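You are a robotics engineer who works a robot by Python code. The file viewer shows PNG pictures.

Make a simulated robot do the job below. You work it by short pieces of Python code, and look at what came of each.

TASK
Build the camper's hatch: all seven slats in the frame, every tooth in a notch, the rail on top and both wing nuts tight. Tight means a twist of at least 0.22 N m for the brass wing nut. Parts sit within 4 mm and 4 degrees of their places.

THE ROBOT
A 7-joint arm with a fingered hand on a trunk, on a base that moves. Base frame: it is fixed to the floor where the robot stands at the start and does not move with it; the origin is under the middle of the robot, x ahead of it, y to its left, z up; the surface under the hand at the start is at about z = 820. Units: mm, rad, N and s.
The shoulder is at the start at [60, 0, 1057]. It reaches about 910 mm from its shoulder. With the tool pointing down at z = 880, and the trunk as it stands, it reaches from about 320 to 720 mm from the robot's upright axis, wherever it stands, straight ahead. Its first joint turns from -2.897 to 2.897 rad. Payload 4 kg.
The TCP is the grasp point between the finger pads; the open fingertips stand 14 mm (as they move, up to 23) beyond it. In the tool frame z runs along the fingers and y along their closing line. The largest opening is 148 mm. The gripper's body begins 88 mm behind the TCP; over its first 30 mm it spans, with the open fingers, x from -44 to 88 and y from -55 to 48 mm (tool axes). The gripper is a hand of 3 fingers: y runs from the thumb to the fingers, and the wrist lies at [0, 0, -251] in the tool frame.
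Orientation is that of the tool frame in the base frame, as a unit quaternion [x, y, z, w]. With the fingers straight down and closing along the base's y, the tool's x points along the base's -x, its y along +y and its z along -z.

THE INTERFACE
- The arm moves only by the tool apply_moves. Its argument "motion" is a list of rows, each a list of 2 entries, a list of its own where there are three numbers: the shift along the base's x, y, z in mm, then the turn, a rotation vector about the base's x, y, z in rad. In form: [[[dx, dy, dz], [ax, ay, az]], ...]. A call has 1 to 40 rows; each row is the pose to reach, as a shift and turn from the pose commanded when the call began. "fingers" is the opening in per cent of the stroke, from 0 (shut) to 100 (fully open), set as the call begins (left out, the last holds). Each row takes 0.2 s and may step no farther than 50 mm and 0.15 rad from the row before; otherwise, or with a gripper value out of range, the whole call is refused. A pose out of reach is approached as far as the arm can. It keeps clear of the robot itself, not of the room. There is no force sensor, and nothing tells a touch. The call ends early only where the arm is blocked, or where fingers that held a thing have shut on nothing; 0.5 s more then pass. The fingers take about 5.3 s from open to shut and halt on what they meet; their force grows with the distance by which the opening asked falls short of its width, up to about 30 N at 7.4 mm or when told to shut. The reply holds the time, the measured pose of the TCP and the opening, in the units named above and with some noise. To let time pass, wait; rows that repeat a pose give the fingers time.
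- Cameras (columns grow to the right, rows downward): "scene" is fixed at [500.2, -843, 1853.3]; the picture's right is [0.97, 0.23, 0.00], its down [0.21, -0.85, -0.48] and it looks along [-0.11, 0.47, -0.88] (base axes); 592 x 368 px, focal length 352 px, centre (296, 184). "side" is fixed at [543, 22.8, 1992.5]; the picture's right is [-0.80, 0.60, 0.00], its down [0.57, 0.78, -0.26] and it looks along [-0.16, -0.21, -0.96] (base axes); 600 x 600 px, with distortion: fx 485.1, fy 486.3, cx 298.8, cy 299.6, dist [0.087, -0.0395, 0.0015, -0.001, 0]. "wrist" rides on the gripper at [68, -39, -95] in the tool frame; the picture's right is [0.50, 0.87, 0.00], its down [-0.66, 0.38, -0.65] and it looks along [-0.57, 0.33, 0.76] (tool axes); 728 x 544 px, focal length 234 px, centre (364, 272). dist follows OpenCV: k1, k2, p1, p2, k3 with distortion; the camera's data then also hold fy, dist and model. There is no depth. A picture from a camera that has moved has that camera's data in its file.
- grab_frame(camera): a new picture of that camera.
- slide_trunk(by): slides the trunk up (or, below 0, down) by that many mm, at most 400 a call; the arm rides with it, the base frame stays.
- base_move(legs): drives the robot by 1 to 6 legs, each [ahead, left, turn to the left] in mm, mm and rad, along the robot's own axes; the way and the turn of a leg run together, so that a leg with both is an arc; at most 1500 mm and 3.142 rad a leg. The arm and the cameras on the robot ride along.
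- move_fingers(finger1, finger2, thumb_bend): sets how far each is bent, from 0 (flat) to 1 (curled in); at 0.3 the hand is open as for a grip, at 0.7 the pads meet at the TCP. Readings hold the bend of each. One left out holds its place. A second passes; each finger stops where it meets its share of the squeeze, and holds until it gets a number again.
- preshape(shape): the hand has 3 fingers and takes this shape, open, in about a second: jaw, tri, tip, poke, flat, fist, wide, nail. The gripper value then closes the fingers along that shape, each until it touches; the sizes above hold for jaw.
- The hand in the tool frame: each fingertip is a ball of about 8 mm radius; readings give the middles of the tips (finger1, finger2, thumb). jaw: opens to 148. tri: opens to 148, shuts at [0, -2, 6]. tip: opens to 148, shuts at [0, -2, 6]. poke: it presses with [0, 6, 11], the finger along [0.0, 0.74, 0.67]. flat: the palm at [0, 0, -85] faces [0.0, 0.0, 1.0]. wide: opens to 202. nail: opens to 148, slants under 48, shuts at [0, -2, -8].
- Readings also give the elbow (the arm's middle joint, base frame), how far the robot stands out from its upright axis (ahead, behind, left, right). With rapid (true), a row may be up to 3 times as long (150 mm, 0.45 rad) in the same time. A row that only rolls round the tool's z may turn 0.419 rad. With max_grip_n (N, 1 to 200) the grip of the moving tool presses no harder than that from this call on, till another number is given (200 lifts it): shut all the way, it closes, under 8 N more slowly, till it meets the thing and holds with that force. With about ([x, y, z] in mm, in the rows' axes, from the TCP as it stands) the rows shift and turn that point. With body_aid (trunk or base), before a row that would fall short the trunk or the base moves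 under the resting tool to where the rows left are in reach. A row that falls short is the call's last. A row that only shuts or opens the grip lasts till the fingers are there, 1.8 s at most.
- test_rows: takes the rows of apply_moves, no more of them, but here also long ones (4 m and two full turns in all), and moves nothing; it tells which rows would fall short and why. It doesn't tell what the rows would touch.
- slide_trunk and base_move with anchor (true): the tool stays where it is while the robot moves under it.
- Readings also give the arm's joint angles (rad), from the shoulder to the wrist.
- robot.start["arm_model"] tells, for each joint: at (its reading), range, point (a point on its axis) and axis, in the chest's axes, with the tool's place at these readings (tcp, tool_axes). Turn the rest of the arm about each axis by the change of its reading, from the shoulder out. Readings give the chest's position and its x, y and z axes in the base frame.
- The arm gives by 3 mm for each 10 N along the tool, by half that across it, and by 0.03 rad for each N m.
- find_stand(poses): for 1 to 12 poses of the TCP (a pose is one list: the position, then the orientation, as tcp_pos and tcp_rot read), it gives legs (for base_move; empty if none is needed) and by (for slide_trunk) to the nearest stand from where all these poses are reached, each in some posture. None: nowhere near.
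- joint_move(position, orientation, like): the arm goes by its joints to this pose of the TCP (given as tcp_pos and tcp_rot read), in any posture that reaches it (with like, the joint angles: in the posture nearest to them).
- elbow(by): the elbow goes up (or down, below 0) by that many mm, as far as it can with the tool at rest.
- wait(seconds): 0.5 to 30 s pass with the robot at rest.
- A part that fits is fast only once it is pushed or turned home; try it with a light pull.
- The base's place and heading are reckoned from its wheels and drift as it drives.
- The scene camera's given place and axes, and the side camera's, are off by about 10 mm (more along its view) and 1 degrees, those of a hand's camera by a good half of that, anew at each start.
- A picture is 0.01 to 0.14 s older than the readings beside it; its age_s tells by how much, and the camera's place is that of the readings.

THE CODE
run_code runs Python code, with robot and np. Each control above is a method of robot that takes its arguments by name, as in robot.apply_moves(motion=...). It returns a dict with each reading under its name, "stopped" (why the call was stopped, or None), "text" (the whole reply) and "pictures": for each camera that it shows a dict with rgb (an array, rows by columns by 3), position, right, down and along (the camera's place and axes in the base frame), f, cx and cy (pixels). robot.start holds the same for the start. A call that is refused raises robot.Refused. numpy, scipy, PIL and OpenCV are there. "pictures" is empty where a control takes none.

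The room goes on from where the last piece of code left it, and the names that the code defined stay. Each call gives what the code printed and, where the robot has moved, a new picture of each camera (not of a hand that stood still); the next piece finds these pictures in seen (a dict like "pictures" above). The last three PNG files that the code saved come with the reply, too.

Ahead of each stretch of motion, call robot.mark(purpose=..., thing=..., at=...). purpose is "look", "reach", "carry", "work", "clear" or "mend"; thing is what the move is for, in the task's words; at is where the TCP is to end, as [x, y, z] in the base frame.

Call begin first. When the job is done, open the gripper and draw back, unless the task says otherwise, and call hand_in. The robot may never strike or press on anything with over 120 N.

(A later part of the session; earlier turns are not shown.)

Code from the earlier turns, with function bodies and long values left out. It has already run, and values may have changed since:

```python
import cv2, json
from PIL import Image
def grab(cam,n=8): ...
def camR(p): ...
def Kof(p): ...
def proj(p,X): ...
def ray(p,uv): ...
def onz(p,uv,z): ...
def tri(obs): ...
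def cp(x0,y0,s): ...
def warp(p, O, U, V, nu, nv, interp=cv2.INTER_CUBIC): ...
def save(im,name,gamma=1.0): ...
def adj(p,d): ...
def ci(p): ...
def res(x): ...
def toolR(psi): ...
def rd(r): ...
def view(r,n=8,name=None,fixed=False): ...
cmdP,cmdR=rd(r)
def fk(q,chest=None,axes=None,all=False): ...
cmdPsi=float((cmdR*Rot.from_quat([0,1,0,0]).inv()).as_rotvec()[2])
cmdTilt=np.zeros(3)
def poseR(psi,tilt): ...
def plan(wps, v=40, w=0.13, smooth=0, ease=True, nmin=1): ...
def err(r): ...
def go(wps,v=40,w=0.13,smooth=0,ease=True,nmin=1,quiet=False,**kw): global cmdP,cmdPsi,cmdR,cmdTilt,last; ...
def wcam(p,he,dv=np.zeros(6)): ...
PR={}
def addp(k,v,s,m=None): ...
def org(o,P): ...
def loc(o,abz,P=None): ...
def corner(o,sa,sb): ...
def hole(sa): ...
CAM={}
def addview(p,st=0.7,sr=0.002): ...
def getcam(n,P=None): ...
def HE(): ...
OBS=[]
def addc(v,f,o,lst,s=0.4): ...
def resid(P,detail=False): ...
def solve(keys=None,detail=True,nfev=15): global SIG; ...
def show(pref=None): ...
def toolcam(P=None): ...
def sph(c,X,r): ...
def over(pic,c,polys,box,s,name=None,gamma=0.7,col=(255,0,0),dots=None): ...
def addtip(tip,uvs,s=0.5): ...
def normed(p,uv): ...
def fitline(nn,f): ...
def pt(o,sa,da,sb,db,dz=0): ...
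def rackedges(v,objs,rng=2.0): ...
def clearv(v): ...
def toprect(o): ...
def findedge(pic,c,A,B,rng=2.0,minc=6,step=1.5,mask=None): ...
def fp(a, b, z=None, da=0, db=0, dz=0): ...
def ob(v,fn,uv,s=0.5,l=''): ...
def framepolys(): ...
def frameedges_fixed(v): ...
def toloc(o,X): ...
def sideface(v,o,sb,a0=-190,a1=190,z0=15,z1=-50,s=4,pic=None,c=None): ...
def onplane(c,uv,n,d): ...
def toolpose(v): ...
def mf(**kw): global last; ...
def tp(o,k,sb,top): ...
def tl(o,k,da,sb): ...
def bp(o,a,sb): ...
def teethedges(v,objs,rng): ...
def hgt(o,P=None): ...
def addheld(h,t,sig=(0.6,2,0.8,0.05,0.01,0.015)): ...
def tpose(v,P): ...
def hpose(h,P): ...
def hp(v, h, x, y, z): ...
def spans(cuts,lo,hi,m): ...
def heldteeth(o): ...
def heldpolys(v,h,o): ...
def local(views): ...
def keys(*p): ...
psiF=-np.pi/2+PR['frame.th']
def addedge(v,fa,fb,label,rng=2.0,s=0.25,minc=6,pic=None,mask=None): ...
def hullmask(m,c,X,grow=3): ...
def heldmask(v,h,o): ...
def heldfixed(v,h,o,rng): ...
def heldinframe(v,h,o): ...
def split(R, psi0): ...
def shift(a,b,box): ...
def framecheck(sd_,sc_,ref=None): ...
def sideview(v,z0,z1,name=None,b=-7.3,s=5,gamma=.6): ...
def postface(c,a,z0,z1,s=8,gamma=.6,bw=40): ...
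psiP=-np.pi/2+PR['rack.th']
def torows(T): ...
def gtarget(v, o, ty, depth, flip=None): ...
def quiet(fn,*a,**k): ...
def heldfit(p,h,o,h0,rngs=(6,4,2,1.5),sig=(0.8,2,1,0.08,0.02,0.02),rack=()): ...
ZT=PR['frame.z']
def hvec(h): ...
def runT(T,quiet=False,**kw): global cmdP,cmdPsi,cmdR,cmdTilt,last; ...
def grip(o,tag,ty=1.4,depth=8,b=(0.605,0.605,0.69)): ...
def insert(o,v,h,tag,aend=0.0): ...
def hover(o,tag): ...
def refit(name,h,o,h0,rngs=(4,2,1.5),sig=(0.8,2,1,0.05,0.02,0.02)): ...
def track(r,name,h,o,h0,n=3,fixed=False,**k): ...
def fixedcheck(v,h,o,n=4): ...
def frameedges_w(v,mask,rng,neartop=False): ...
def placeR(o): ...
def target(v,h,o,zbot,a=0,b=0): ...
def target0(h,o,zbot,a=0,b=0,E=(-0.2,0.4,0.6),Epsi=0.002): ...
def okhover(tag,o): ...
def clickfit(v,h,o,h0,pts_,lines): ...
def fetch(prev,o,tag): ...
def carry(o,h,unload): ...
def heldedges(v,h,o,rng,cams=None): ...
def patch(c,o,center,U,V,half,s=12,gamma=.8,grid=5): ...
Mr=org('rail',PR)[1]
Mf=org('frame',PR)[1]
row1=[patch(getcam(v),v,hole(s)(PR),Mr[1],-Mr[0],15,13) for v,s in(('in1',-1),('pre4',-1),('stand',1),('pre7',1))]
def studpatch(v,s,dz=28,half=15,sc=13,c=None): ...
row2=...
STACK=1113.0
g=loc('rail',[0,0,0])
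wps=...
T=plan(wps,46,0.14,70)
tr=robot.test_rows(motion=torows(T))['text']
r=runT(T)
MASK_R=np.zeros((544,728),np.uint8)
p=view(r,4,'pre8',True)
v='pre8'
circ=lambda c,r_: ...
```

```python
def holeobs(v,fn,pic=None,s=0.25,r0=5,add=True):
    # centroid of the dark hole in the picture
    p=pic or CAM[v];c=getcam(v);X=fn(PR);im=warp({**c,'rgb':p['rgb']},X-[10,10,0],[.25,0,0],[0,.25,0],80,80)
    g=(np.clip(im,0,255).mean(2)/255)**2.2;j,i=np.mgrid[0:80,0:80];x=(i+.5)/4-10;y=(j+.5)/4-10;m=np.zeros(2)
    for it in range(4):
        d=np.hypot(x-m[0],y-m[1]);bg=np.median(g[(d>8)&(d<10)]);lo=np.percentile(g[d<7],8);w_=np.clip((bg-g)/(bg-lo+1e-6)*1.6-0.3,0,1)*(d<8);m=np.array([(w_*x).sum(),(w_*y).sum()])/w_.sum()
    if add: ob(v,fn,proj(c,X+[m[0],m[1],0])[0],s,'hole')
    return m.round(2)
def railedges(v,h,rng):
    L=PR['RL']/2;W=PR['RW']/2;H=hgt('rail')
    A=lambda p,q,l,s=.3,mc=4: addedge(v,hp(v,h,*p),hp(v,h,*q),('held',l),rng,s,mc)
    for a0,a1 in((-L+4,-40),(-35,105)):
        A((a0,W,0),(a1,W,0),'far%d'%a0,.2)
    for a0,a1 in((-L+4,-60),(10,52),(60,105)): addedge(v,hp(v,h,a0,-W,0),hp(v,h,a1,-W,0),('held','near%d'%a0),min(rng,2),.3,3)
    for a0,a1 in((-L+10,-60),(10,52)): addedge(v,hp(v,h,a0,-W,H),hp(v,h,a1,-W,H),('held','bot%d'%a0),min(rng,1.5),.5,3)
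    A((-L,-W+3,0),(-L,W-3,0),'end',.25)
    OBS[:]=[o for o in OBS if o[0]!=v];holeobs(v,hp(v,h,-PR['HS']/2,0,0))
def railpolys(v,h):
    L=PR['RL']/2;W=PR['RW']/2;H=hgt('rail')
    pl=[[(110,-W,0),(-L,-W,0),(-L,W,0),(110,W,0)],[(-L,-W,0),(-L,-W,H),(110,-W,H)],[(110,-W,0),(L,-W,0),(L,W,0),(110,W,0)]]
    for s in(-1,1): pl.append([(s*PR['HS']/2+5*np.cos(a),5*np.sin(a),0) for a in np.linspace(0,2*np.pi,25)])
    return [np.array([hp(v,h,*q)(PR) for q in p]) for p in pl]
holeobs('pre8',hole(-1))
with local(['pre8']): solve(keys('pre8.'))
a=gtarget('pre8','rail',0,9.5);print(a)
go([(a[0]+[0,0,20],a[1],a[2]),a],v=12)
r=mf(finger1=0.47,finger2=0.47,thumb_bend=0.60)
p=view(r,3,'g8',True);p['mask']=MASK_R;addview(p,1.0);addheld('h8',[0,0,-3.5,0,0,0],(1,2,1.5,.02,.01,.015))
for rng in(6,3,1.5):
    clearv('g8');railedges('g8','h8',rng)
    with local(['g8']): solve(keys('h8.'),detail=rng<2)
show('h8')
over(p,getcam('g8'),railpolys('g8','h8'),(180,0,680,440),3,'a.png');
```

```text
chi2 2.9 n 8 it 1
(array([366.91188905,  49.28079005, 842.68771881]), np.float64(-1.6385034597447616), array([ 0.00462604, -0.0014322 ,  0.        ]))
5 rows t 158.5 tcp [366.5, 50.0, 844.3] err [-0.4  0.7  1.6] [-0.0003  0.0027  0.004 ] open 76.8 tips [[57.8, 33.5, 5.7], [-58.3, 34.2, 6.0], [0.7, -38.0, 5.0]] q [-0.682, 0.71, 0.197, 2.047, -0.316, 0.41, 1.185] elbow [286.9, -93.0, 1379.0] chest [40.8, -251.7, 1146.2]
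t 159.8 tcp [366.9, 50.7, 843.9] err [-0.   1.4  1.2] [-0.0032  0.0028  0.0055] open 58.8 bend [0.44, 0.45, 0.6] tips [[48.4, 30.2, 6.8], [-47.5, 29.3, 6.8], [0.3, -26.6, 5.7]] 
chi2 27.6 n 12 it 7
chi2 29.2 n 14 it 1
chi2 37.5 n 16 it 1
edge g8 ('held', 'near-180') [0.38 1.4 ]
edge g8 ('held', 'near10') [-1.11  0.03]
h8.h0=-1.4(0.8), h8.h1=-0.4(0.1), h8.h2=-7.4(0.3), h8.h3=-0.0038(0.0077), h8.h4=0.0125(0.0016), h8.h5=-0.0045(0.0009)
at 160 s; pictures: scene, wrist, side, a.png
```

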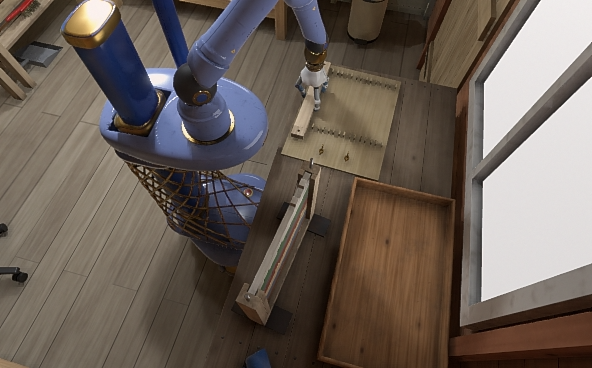

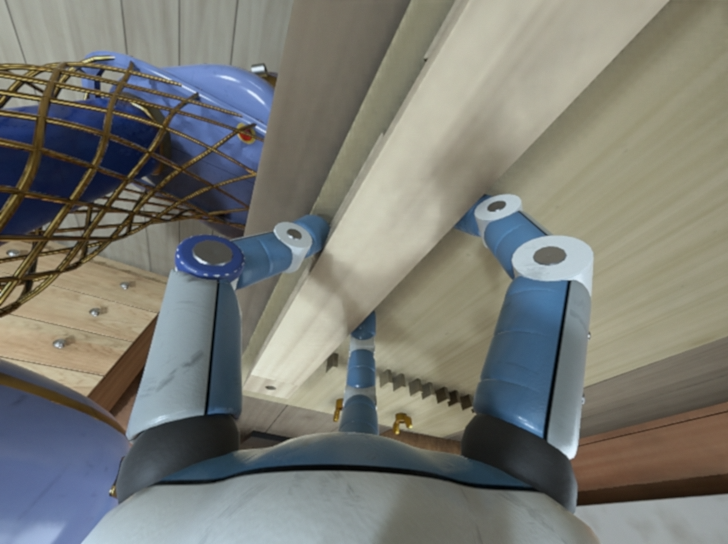

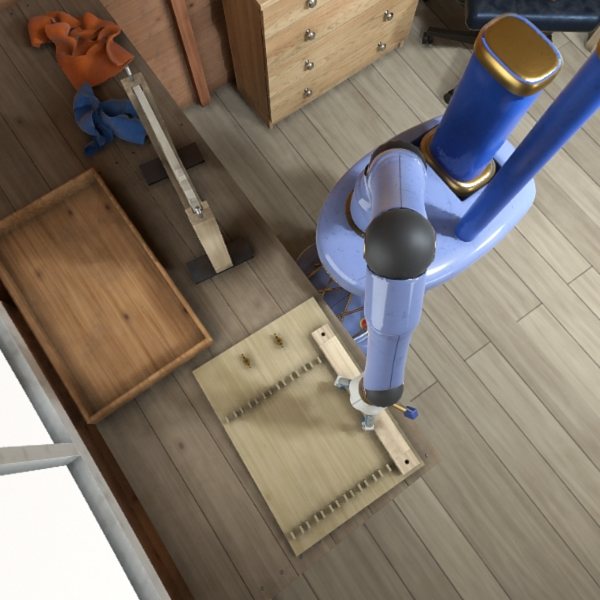

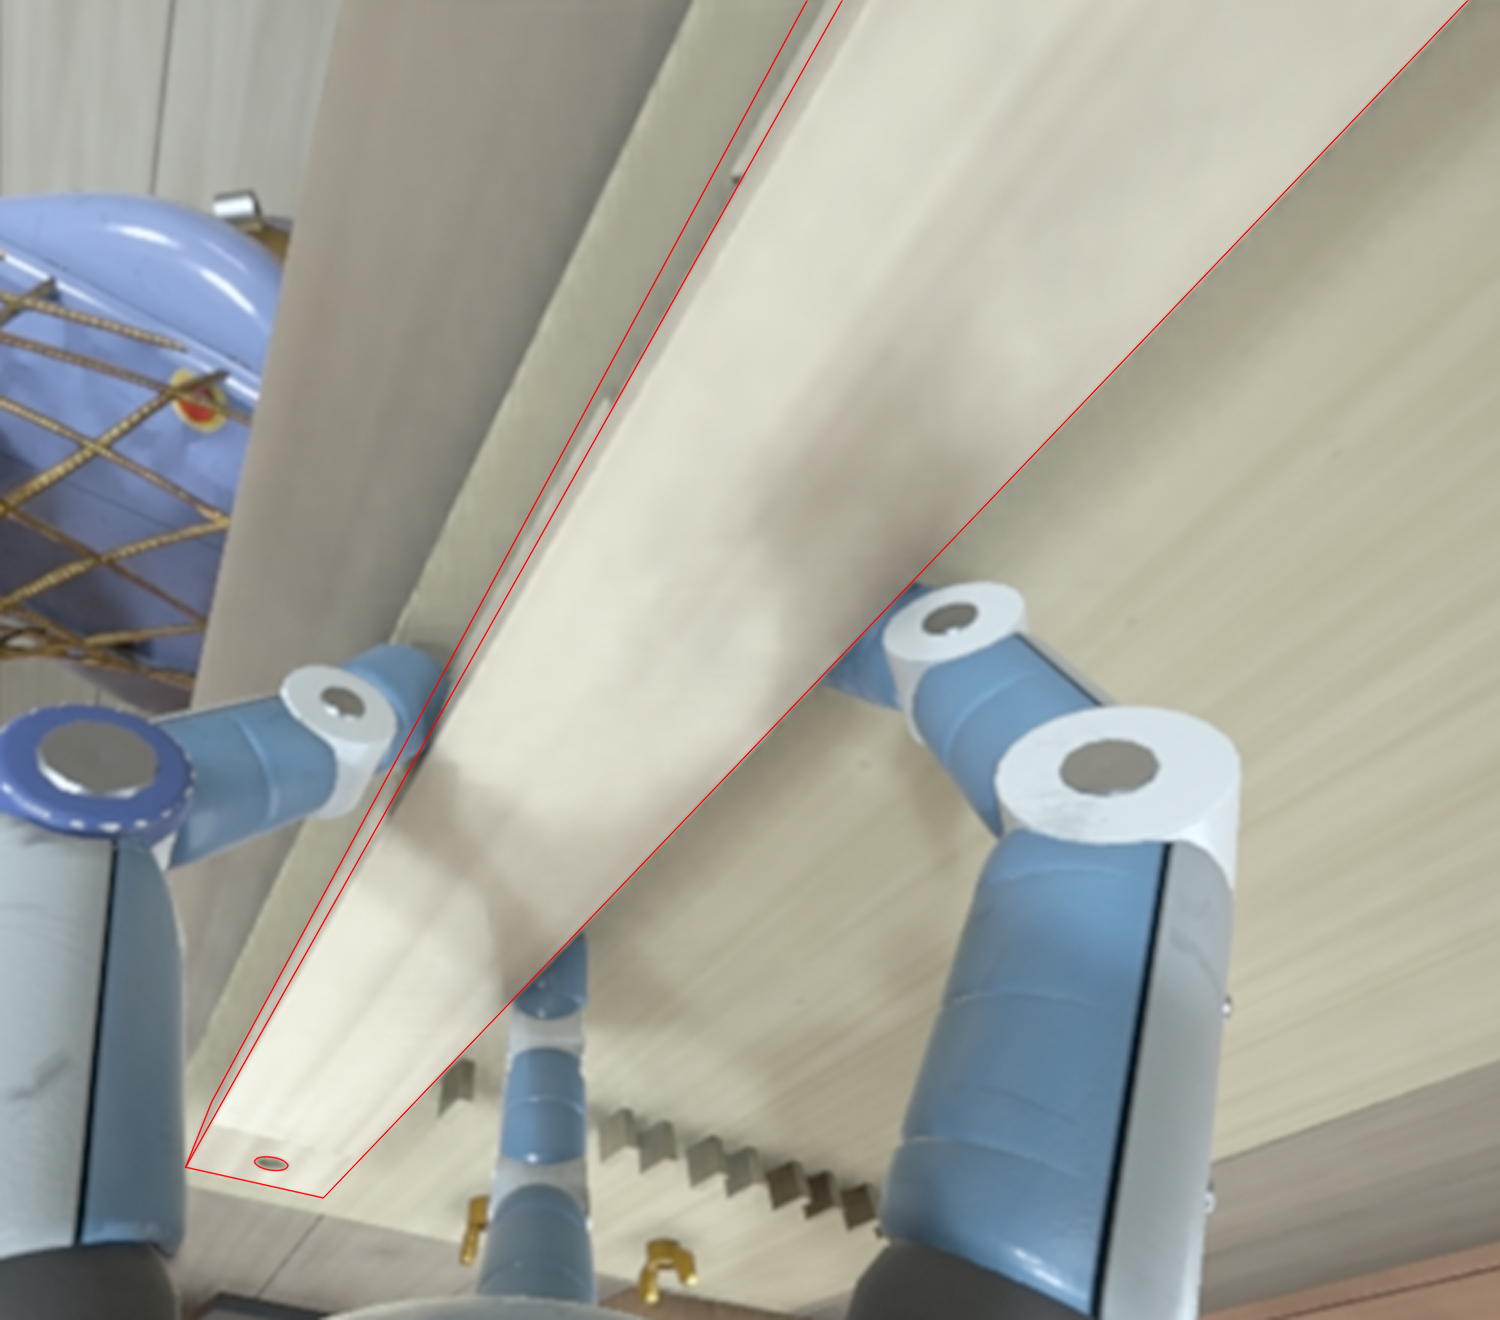

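```python
addheld('h8',[-2.5,1.4,-5.5,0,0,0.003],(1,2,1.5,.01,.005,.015))
for rng in(2.5,1.5,1.2):
    clearv('g8');railedges('g8','h8',rng)
    with local(['g8']): solve(keys('h8.'),detail=rng<1.3)
show('h8');t,R=tpose('g8',PR);print('expected from pose',(loc('rail',[0,0,0])-t)@R)
over(p,getcam('g8'),railpolys('g8','h8'),(180,0,680,440),3,'a.png')
def heldside(v,h,x0=30,x1=110,s=16):
    W=PR['RW']/2;O=hp(v,h,x0,-W,-10)(PR);U=hp(v,h,x0+1,-W,-10)(PR)-O;V=hp(v,h,x0,-W,-9)(PR)-O
    im=warp(getcam(v),O,U/s,V/4,(x1-x0)*s,45*4);g=np.clip((im-im.mean())*2+128,0,255).astype(np.uint8).copy();H=g.shape[0]
    for t in range(x0,x1+1):
        cv2.line(g,((t-x0)*s,H-(6 if t%5 else 14)),((t-x0)*s,H),(255,0,0),1)
        if t%10==0: cv2.putText(g,str(t),((t-x0)*s-10,H-18),0,0.45,(255,0,0),1)
    return g
def rackside(v,sb,x0=30,x1=110,s=16):
    W=PR['RW']/2;M=org('rail',PR)[1]
    im=warp(getcam(v),loc('rail',[x0,sb*W,10]),M[0]/s,[0,0,-.25],(x1-x0)*s,45*4);g=np.clip((im-im.mean())*2+128,0,255).astype(np.uint8).copy();H=g.shape[0]
    for t in range(x0,x1+1):
        cv2.line(g,((t-x0)*s,H-(6 if t%5 else 14)),((t-x0)*s,H),(255,0,0),1)
        if t%10==0: cv2.putText(g,str(t),((t-x0)*s-10,H-18),0,0.45,(255,0,0),1)
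    cv2.putText(g,v,(5,15),0,0.6,(255,0,255),1);return g
Image.fromarray(np.vstack([rackside('pre5',1),rackside('g5',1),rackside('pre8',-1),rackside('g7',1),heldside('g8','h8')])).save('b.png')
```

```text
chi2 3.3 n 18 it 5
chi2 3.5 n 18 it 0
chi2 3.9 n 18 it 0
h8.h0=-2.5(0.8), h8.h1=1.3(0.1), h8.h2=-4.9(0.2), h8.h3=0.0057(0.0048), h8.h4=0.0005(0.0015), h8.h5=0.0042(0.0008)
expected from pose [-3.41470935  0.05561797 -6.36505156]
at 160 s; pictures: a.png, b.png
```

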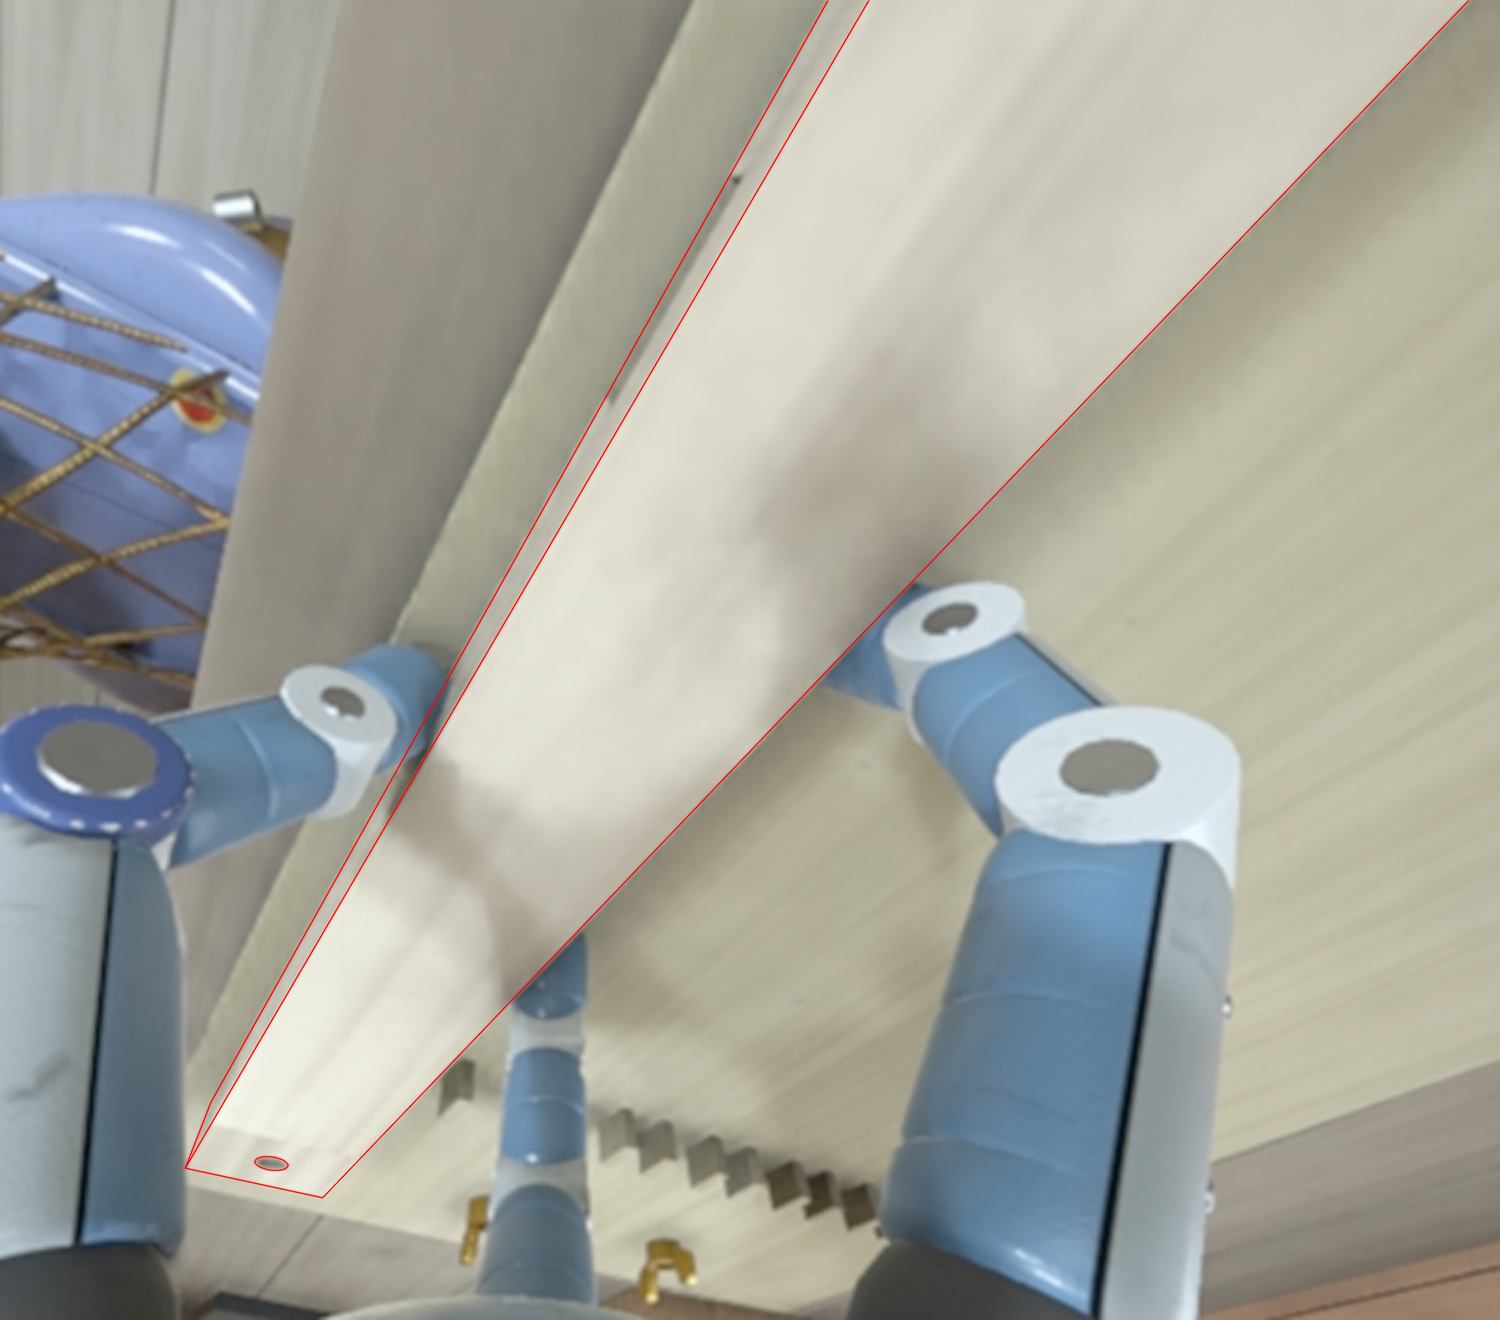

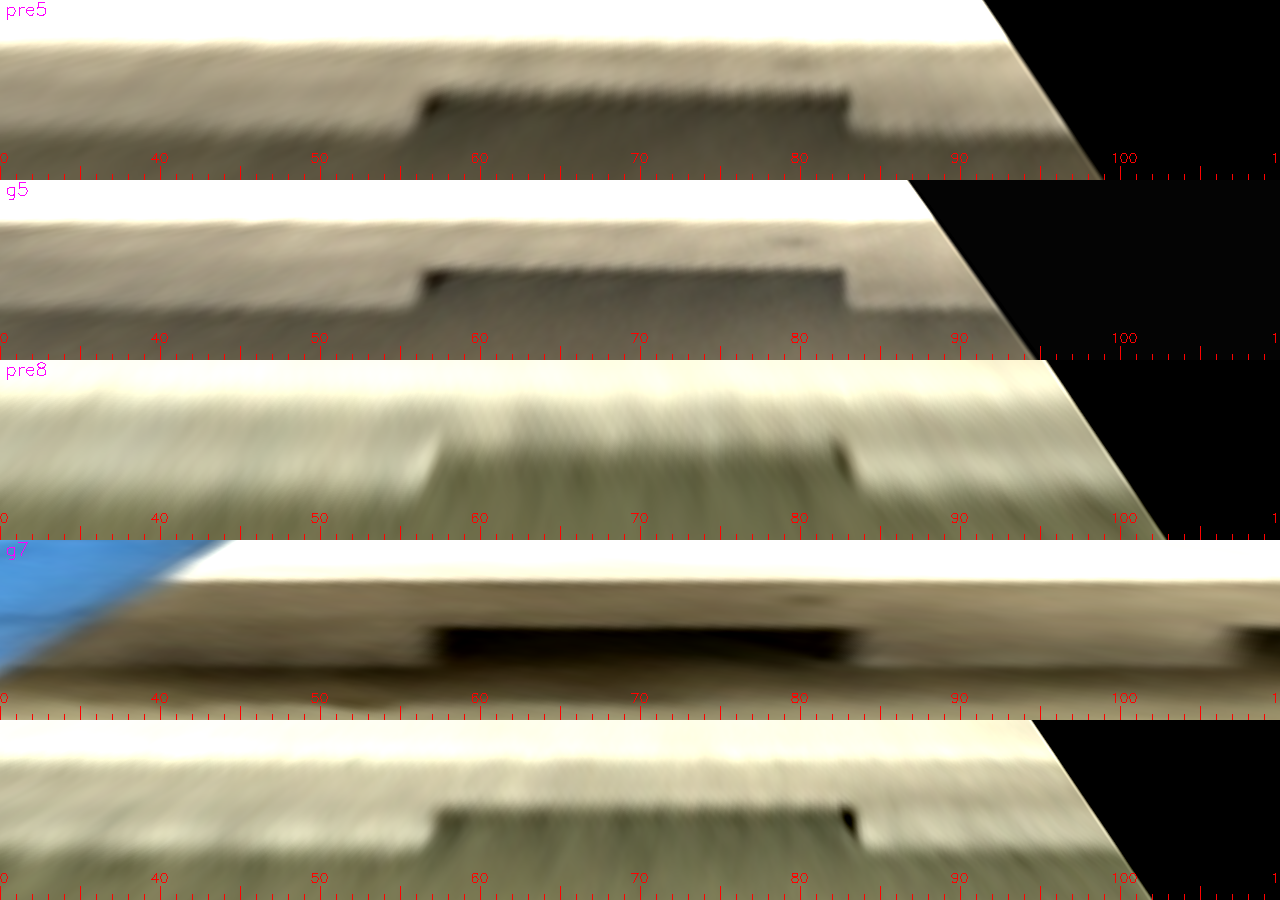

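```python
PR['h8.h0']=-1.8
ZS=ZT+39
hv=target0('h8','rail',ZS+9);hi=target0('h8','rail',ZS+36)
robot.mark(purpose='carry',thing='rail',at=target0('h8','rail',ZT)[0].round().tolist())
g=cmdP.copy()
wps=[(g+[0,0,3],None),(g+[0,0,60],None),(g+[5,0,110],None),([430,-30,1140],-1.66),([470,-150,1212],-1.69),hi,hv]
T=plan(wps,42,0.14,45);tr=robot.test_rows(motion=torows(T))['text'];assert tr.startswith('every'),tr
r=runT(T)
def railfit(name,h,h0,rngs=(2.5,1.5,1.2)):
    p=CAM[name];addview(p)
    e=0.4*(p['cmd'][0]+[-0.2,0.0,0.8]-rd(p['r'])[0])
    for i in range(3): addp('%s.d%d'%(name,i),e[i],0.9)
    addheld(h,hvec(h0) if isinstance(h0,str) else h0,(0.4,1.5,1,0.02,0.02,0.02))
    for rng in rngs:
        clearv(name);railedges(name,h,rng)
        W=PR['RW']/2;c=getcam(name)
        m=hullmask(p['mask'].copy(),c,[hp(name,h,x,y,z)(PR) for x in(-185,140) for y in(-W,W) for z in(0,22)],2)
        m=hullmask(m,c,[loc('frame',[a,b,z-ZT]) for a in(-153,140) for b in(-7.5,7.5) for z in(863,STACK)],2)
        frameedges_w(name,m,min(rng,2))
        with local([name]): quiet(solve,keys(name+'.',h+'.')) if rng!=rngs[-1] else solve(keys(name+'.',h+'.'))
    show((name+'.',h+'.'));railinframe(name,h)
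    if 'SD' in p:
        Mf=org('frame',PR)[1]
        for cam,k,s in(('side','SD',1),('scene','SC',-1),('scene','SC',1)):
            m=holeobs(cam,hp(name,h,s*PR['HS']/2,0,0),p[k],add=False);print('  ',cam,s,'hole seen minus model (a,b)',(Mf[:2,:2]@m).round(1))
def railinframe(v,h):
    for s in(-1,1): print('  hole',s,'bottom rel. stud tip',(toloc('frame',hp(v,h,s*PR['HS']/2,0,hgt('rail'))(PR))-[s*PR['HS']/2,0,39]).round(1))
def railpics(v,h):
    p=CAM[v];pl=railpolys(v,h)
    over(p,getcam(v),pl+framepolys(),(180,0,680,440),2.8,'b.png')
    Image.fromarray(np.hstack([over(p['SD'],getcam('side'),pl,(165,170,235,250),12),over(p['SC'],getcam('scene'),pl,(220,250,290,330),12)])).save('a.png')
    Image.fromarray(heldside(v,h)).save('c.png')
p=view(r,5,'hov8',True);p['mask']=MASK_R;addview(p)
railfit('hov8','hH8','h8');railpics('hov8','hH8')
```

```text
24 rows t 165.1 tcp [421.9, -575.0, 1181.4] err [ 0.4 -1.9  1.3] [-0.0018  0.0001  0.0032] open 58.8 tips [[48.2, 31.5, 6.0], [-45.7, 30.7, 7.2], [-0.3, -26.3, 5.3]] q [0.494, 0.295, -0.375, 1.489, 0.112, 1.372, -0.719] chest [40.7, -252.1, 1146.2]
chi2 24.0 n 21 it 1
pt hov8 hole [0.95 0.27]
hov8.d0=0.9(0.4), hov8.d1=1.1(0.7), hov8.d2=-0.5(0.5), hov8.d3=0.0001(0.0016), hov8.d4=-0.0010(0.0013), hov8.d5=0.0012(0.0016), hH8.h0=-1.8(0.4), hH8.h1=1.7(0.2), hH8.h2=-6.0(0.3), hH8.h3=0.0183(0.0095), hH8.h4=0.0047(0.0018), hH8.h5=-0.0002(0.0014)
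  hole -1 bottom rel. stud tip [-0.9  3.   9.9]
  hole 1 bottom rel. stud tip [-0.9  0.8 10.8]
   side 1 hole seen minus model (a,b) [0.7 0.6]
   scene -1 hole seen minus model (a,b) [0.2 0.1]
   scene 1 hole seen minus model (a,b) [0.5 0.7]
at 165 s; pictures: scene, wrist, side, b.png, a.png, c.png
```

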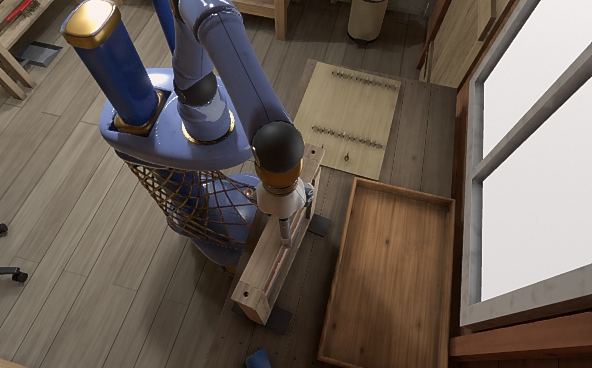

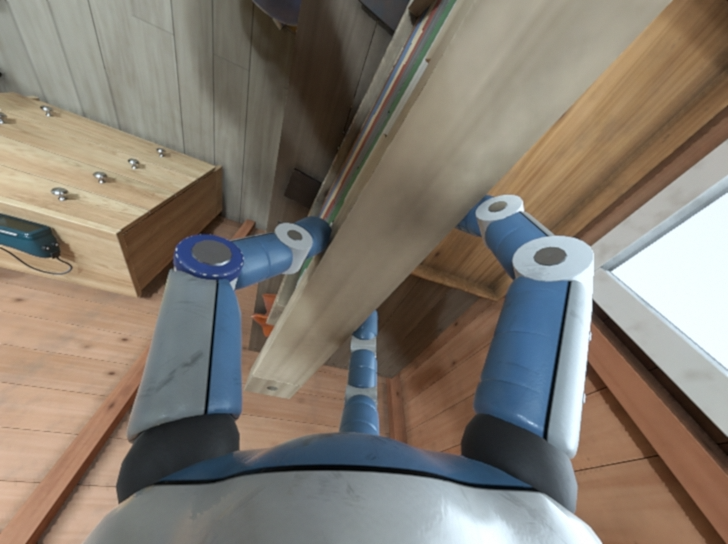

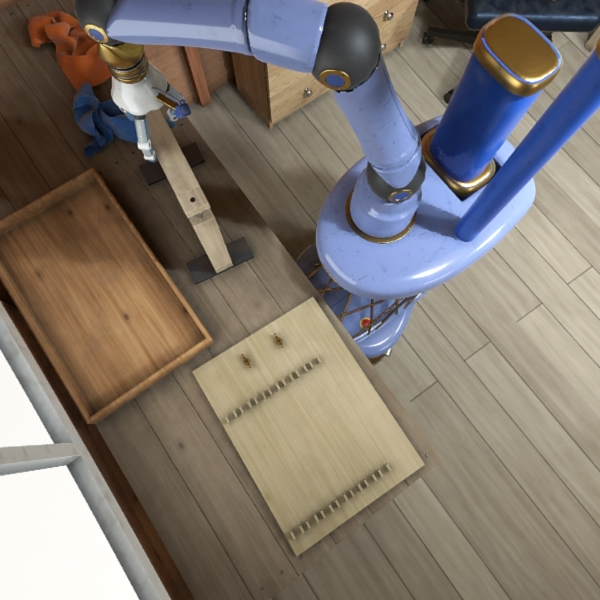

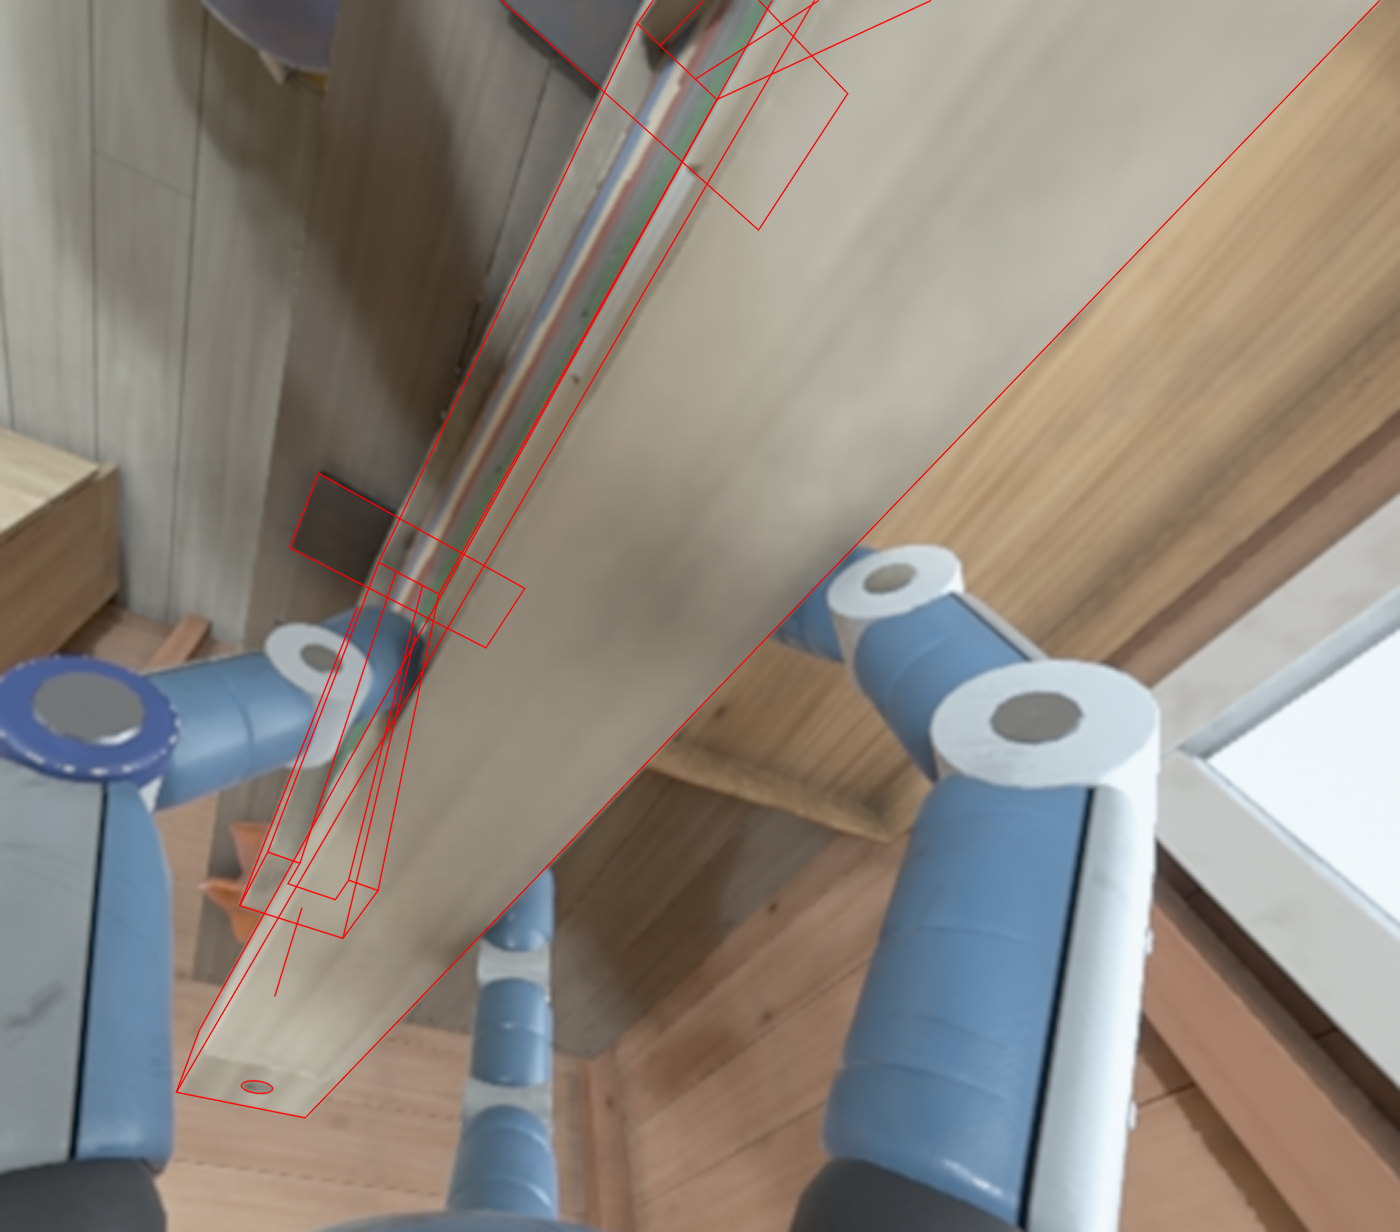

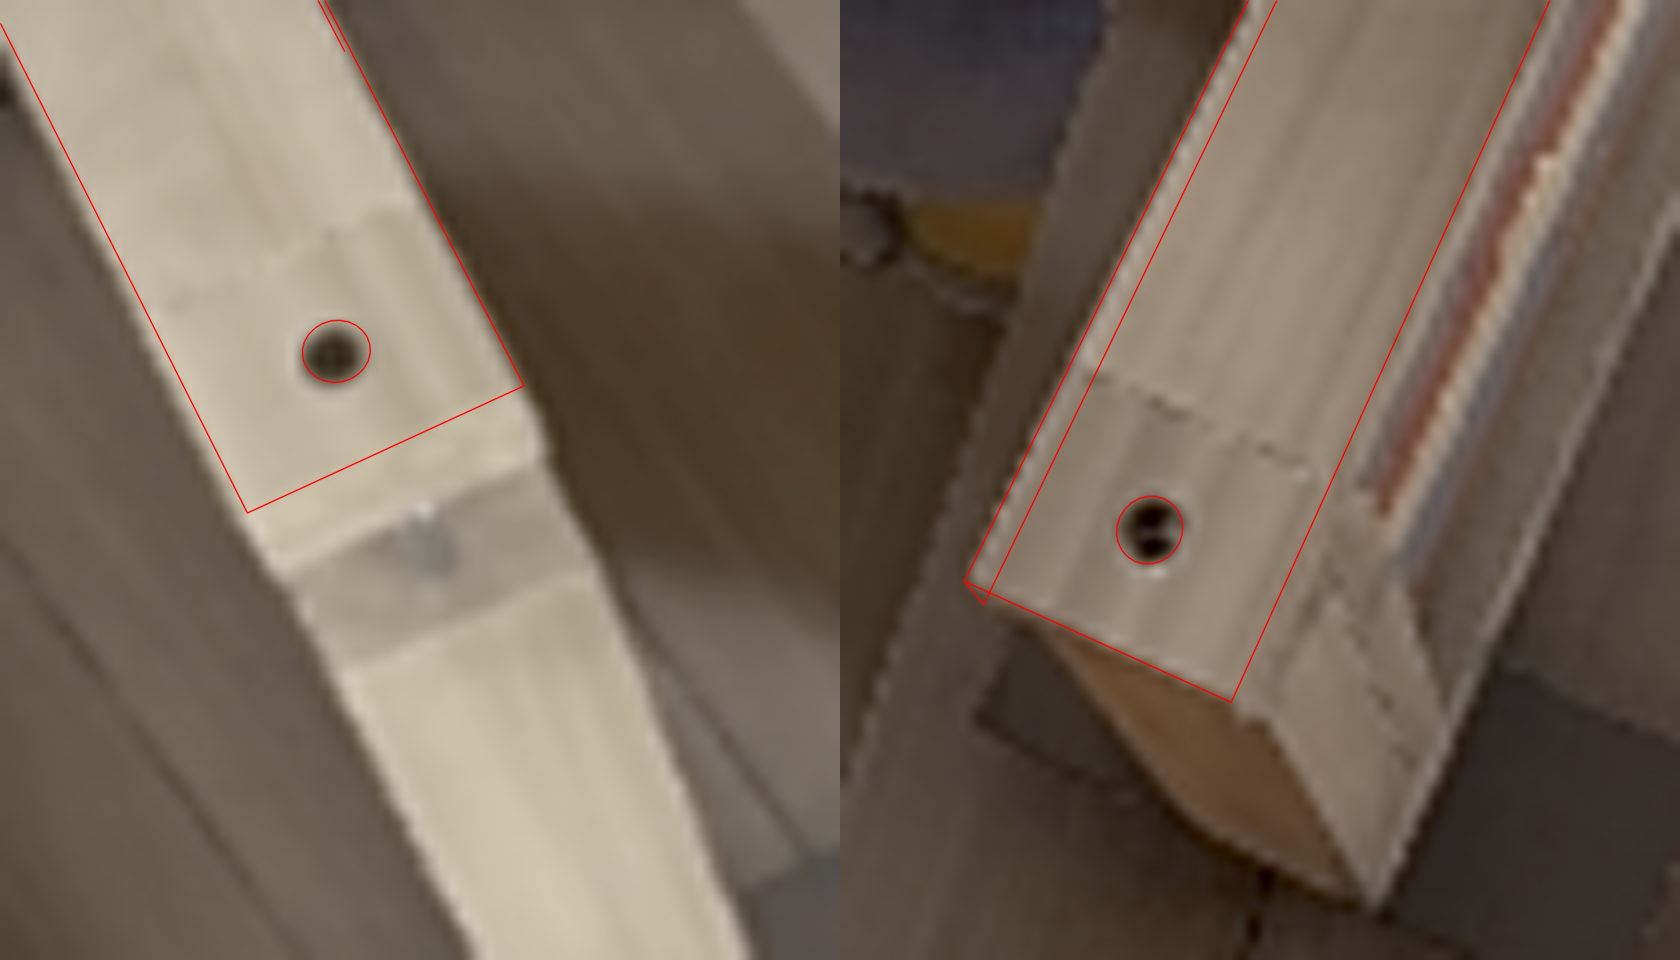

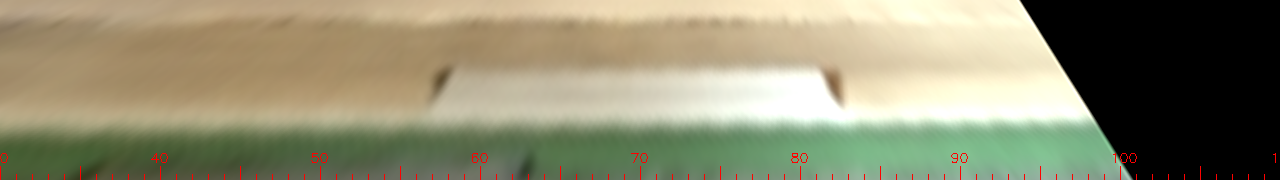

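```python
def railjoint(name,h):
    p=CAM[name];n0=len(OBS)
    OBS[:]=[(o[0],o[1],o[2],0.6,o[4]) if o[0]==name else o for o in OBS]
    for cam,k,s in(('side','SD',1),('scene','SC',-1),('scene','SC',1)): holeobs(cam,hp(name,h,s*PR['HS']/2,0,0),p[k],s=0.25)
    new=OBS[n0:];del OBS[n0:]
    with local([name]):
        OBS.extend(new);solve(keys(name+'.',h+'.'))
    railinframe(name,h)
railjoint('hov8','hH8')
a=target('hov8','hH8','rail',ZS+3);print(a[0]-cmdP,a[1]-cmdPsi,a[2]-cmdTilt)
r=go([a],v=3,w=0.01)
p=view(r,5,'hov8b',True);p['mask']=MASK_R;addview(p)
railfit('hov8b','hH8b','hH8');railjoint('hov8b','hH8b');railpics('hov8b','hH8b')
```

```text
chi2 17.5 n 27 it 1
  hole -1 bottom rel. stud tip [-0.6  3.1 10.1]
  hole 1 bottom rel. stud tip [-0.6  1.1 10.5]
[-2.24767361  0.99050987 -7.32372348] -0.005853730680110969 [-0.00462492 -0.01915188 -0.        ]
5 rows t 166.5 tcp [419.1, -573.1, 1174.3] err [-0.1 -1.   1.6] [ 0.0011 -0.0004  0.0034] open 58.8 tips [[48.2, 31.5, 6.0], [-45.7, 30.7, 7.2], [-0.3, -26.3, 5.3]] q [0.494, 0.276, -0.375, 1.538, 0.117, 1.326, -0.717] elbow [202.4, -326.4, 1462.9] chest [40.8, -252.1, 1146.2]
chi2 36.3 n 25 it 2
pt hov8b hole [1.84 0.29]
edge hov8b ('held', 'near60') [ 0.23 -0.8 ]
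hov8b.d0=0.6(0.4), hov8b.d1=0.5(0.7), hov8b.d2=-0.3(0.8), hov8b.d3=0.0004(0.0017), hov8b.d4=-0.0003(0.0013), hov8b.d5=0.0002(0.0016), hH8b.h0=-1.9(0.4), hH8b.h1=2.6(0.1), hH8b.h2=-5.3(0.2), hH8b.h3=0.0472(0.0053), hH8b.h4=0.0022(0.0014), hH8b.h5=0.0003(0.0010)
  hole -1 bottom rel. stud tip [-0.2 -0.8  2.5]
  hole 1 bottom rel. stud tip [-0.2 -0.7  3.1]
   side 1 hole seen minus model (a,b) [0.4 0.4]
   scene -1 hole seen minus model (a,b) [ 0.6 -1.1]
   scene 1 hole seen minus model (a,b) [1.2 0.3]
chi2 29.3 n 31 it 1
pt hov8b hole [1.76 0.35]
edge hov8b ('held', 'near60') [ 0.2  -0.87]
  hole -1 bottom rel. stud tip [ 0.4 -1.   3.2]
  hole 1 bottom rel. stud tip [ 0.4 -0.4  3.5]
at 167 s; pictures: scene, wrist, side, b.png, a.png, c.png
```

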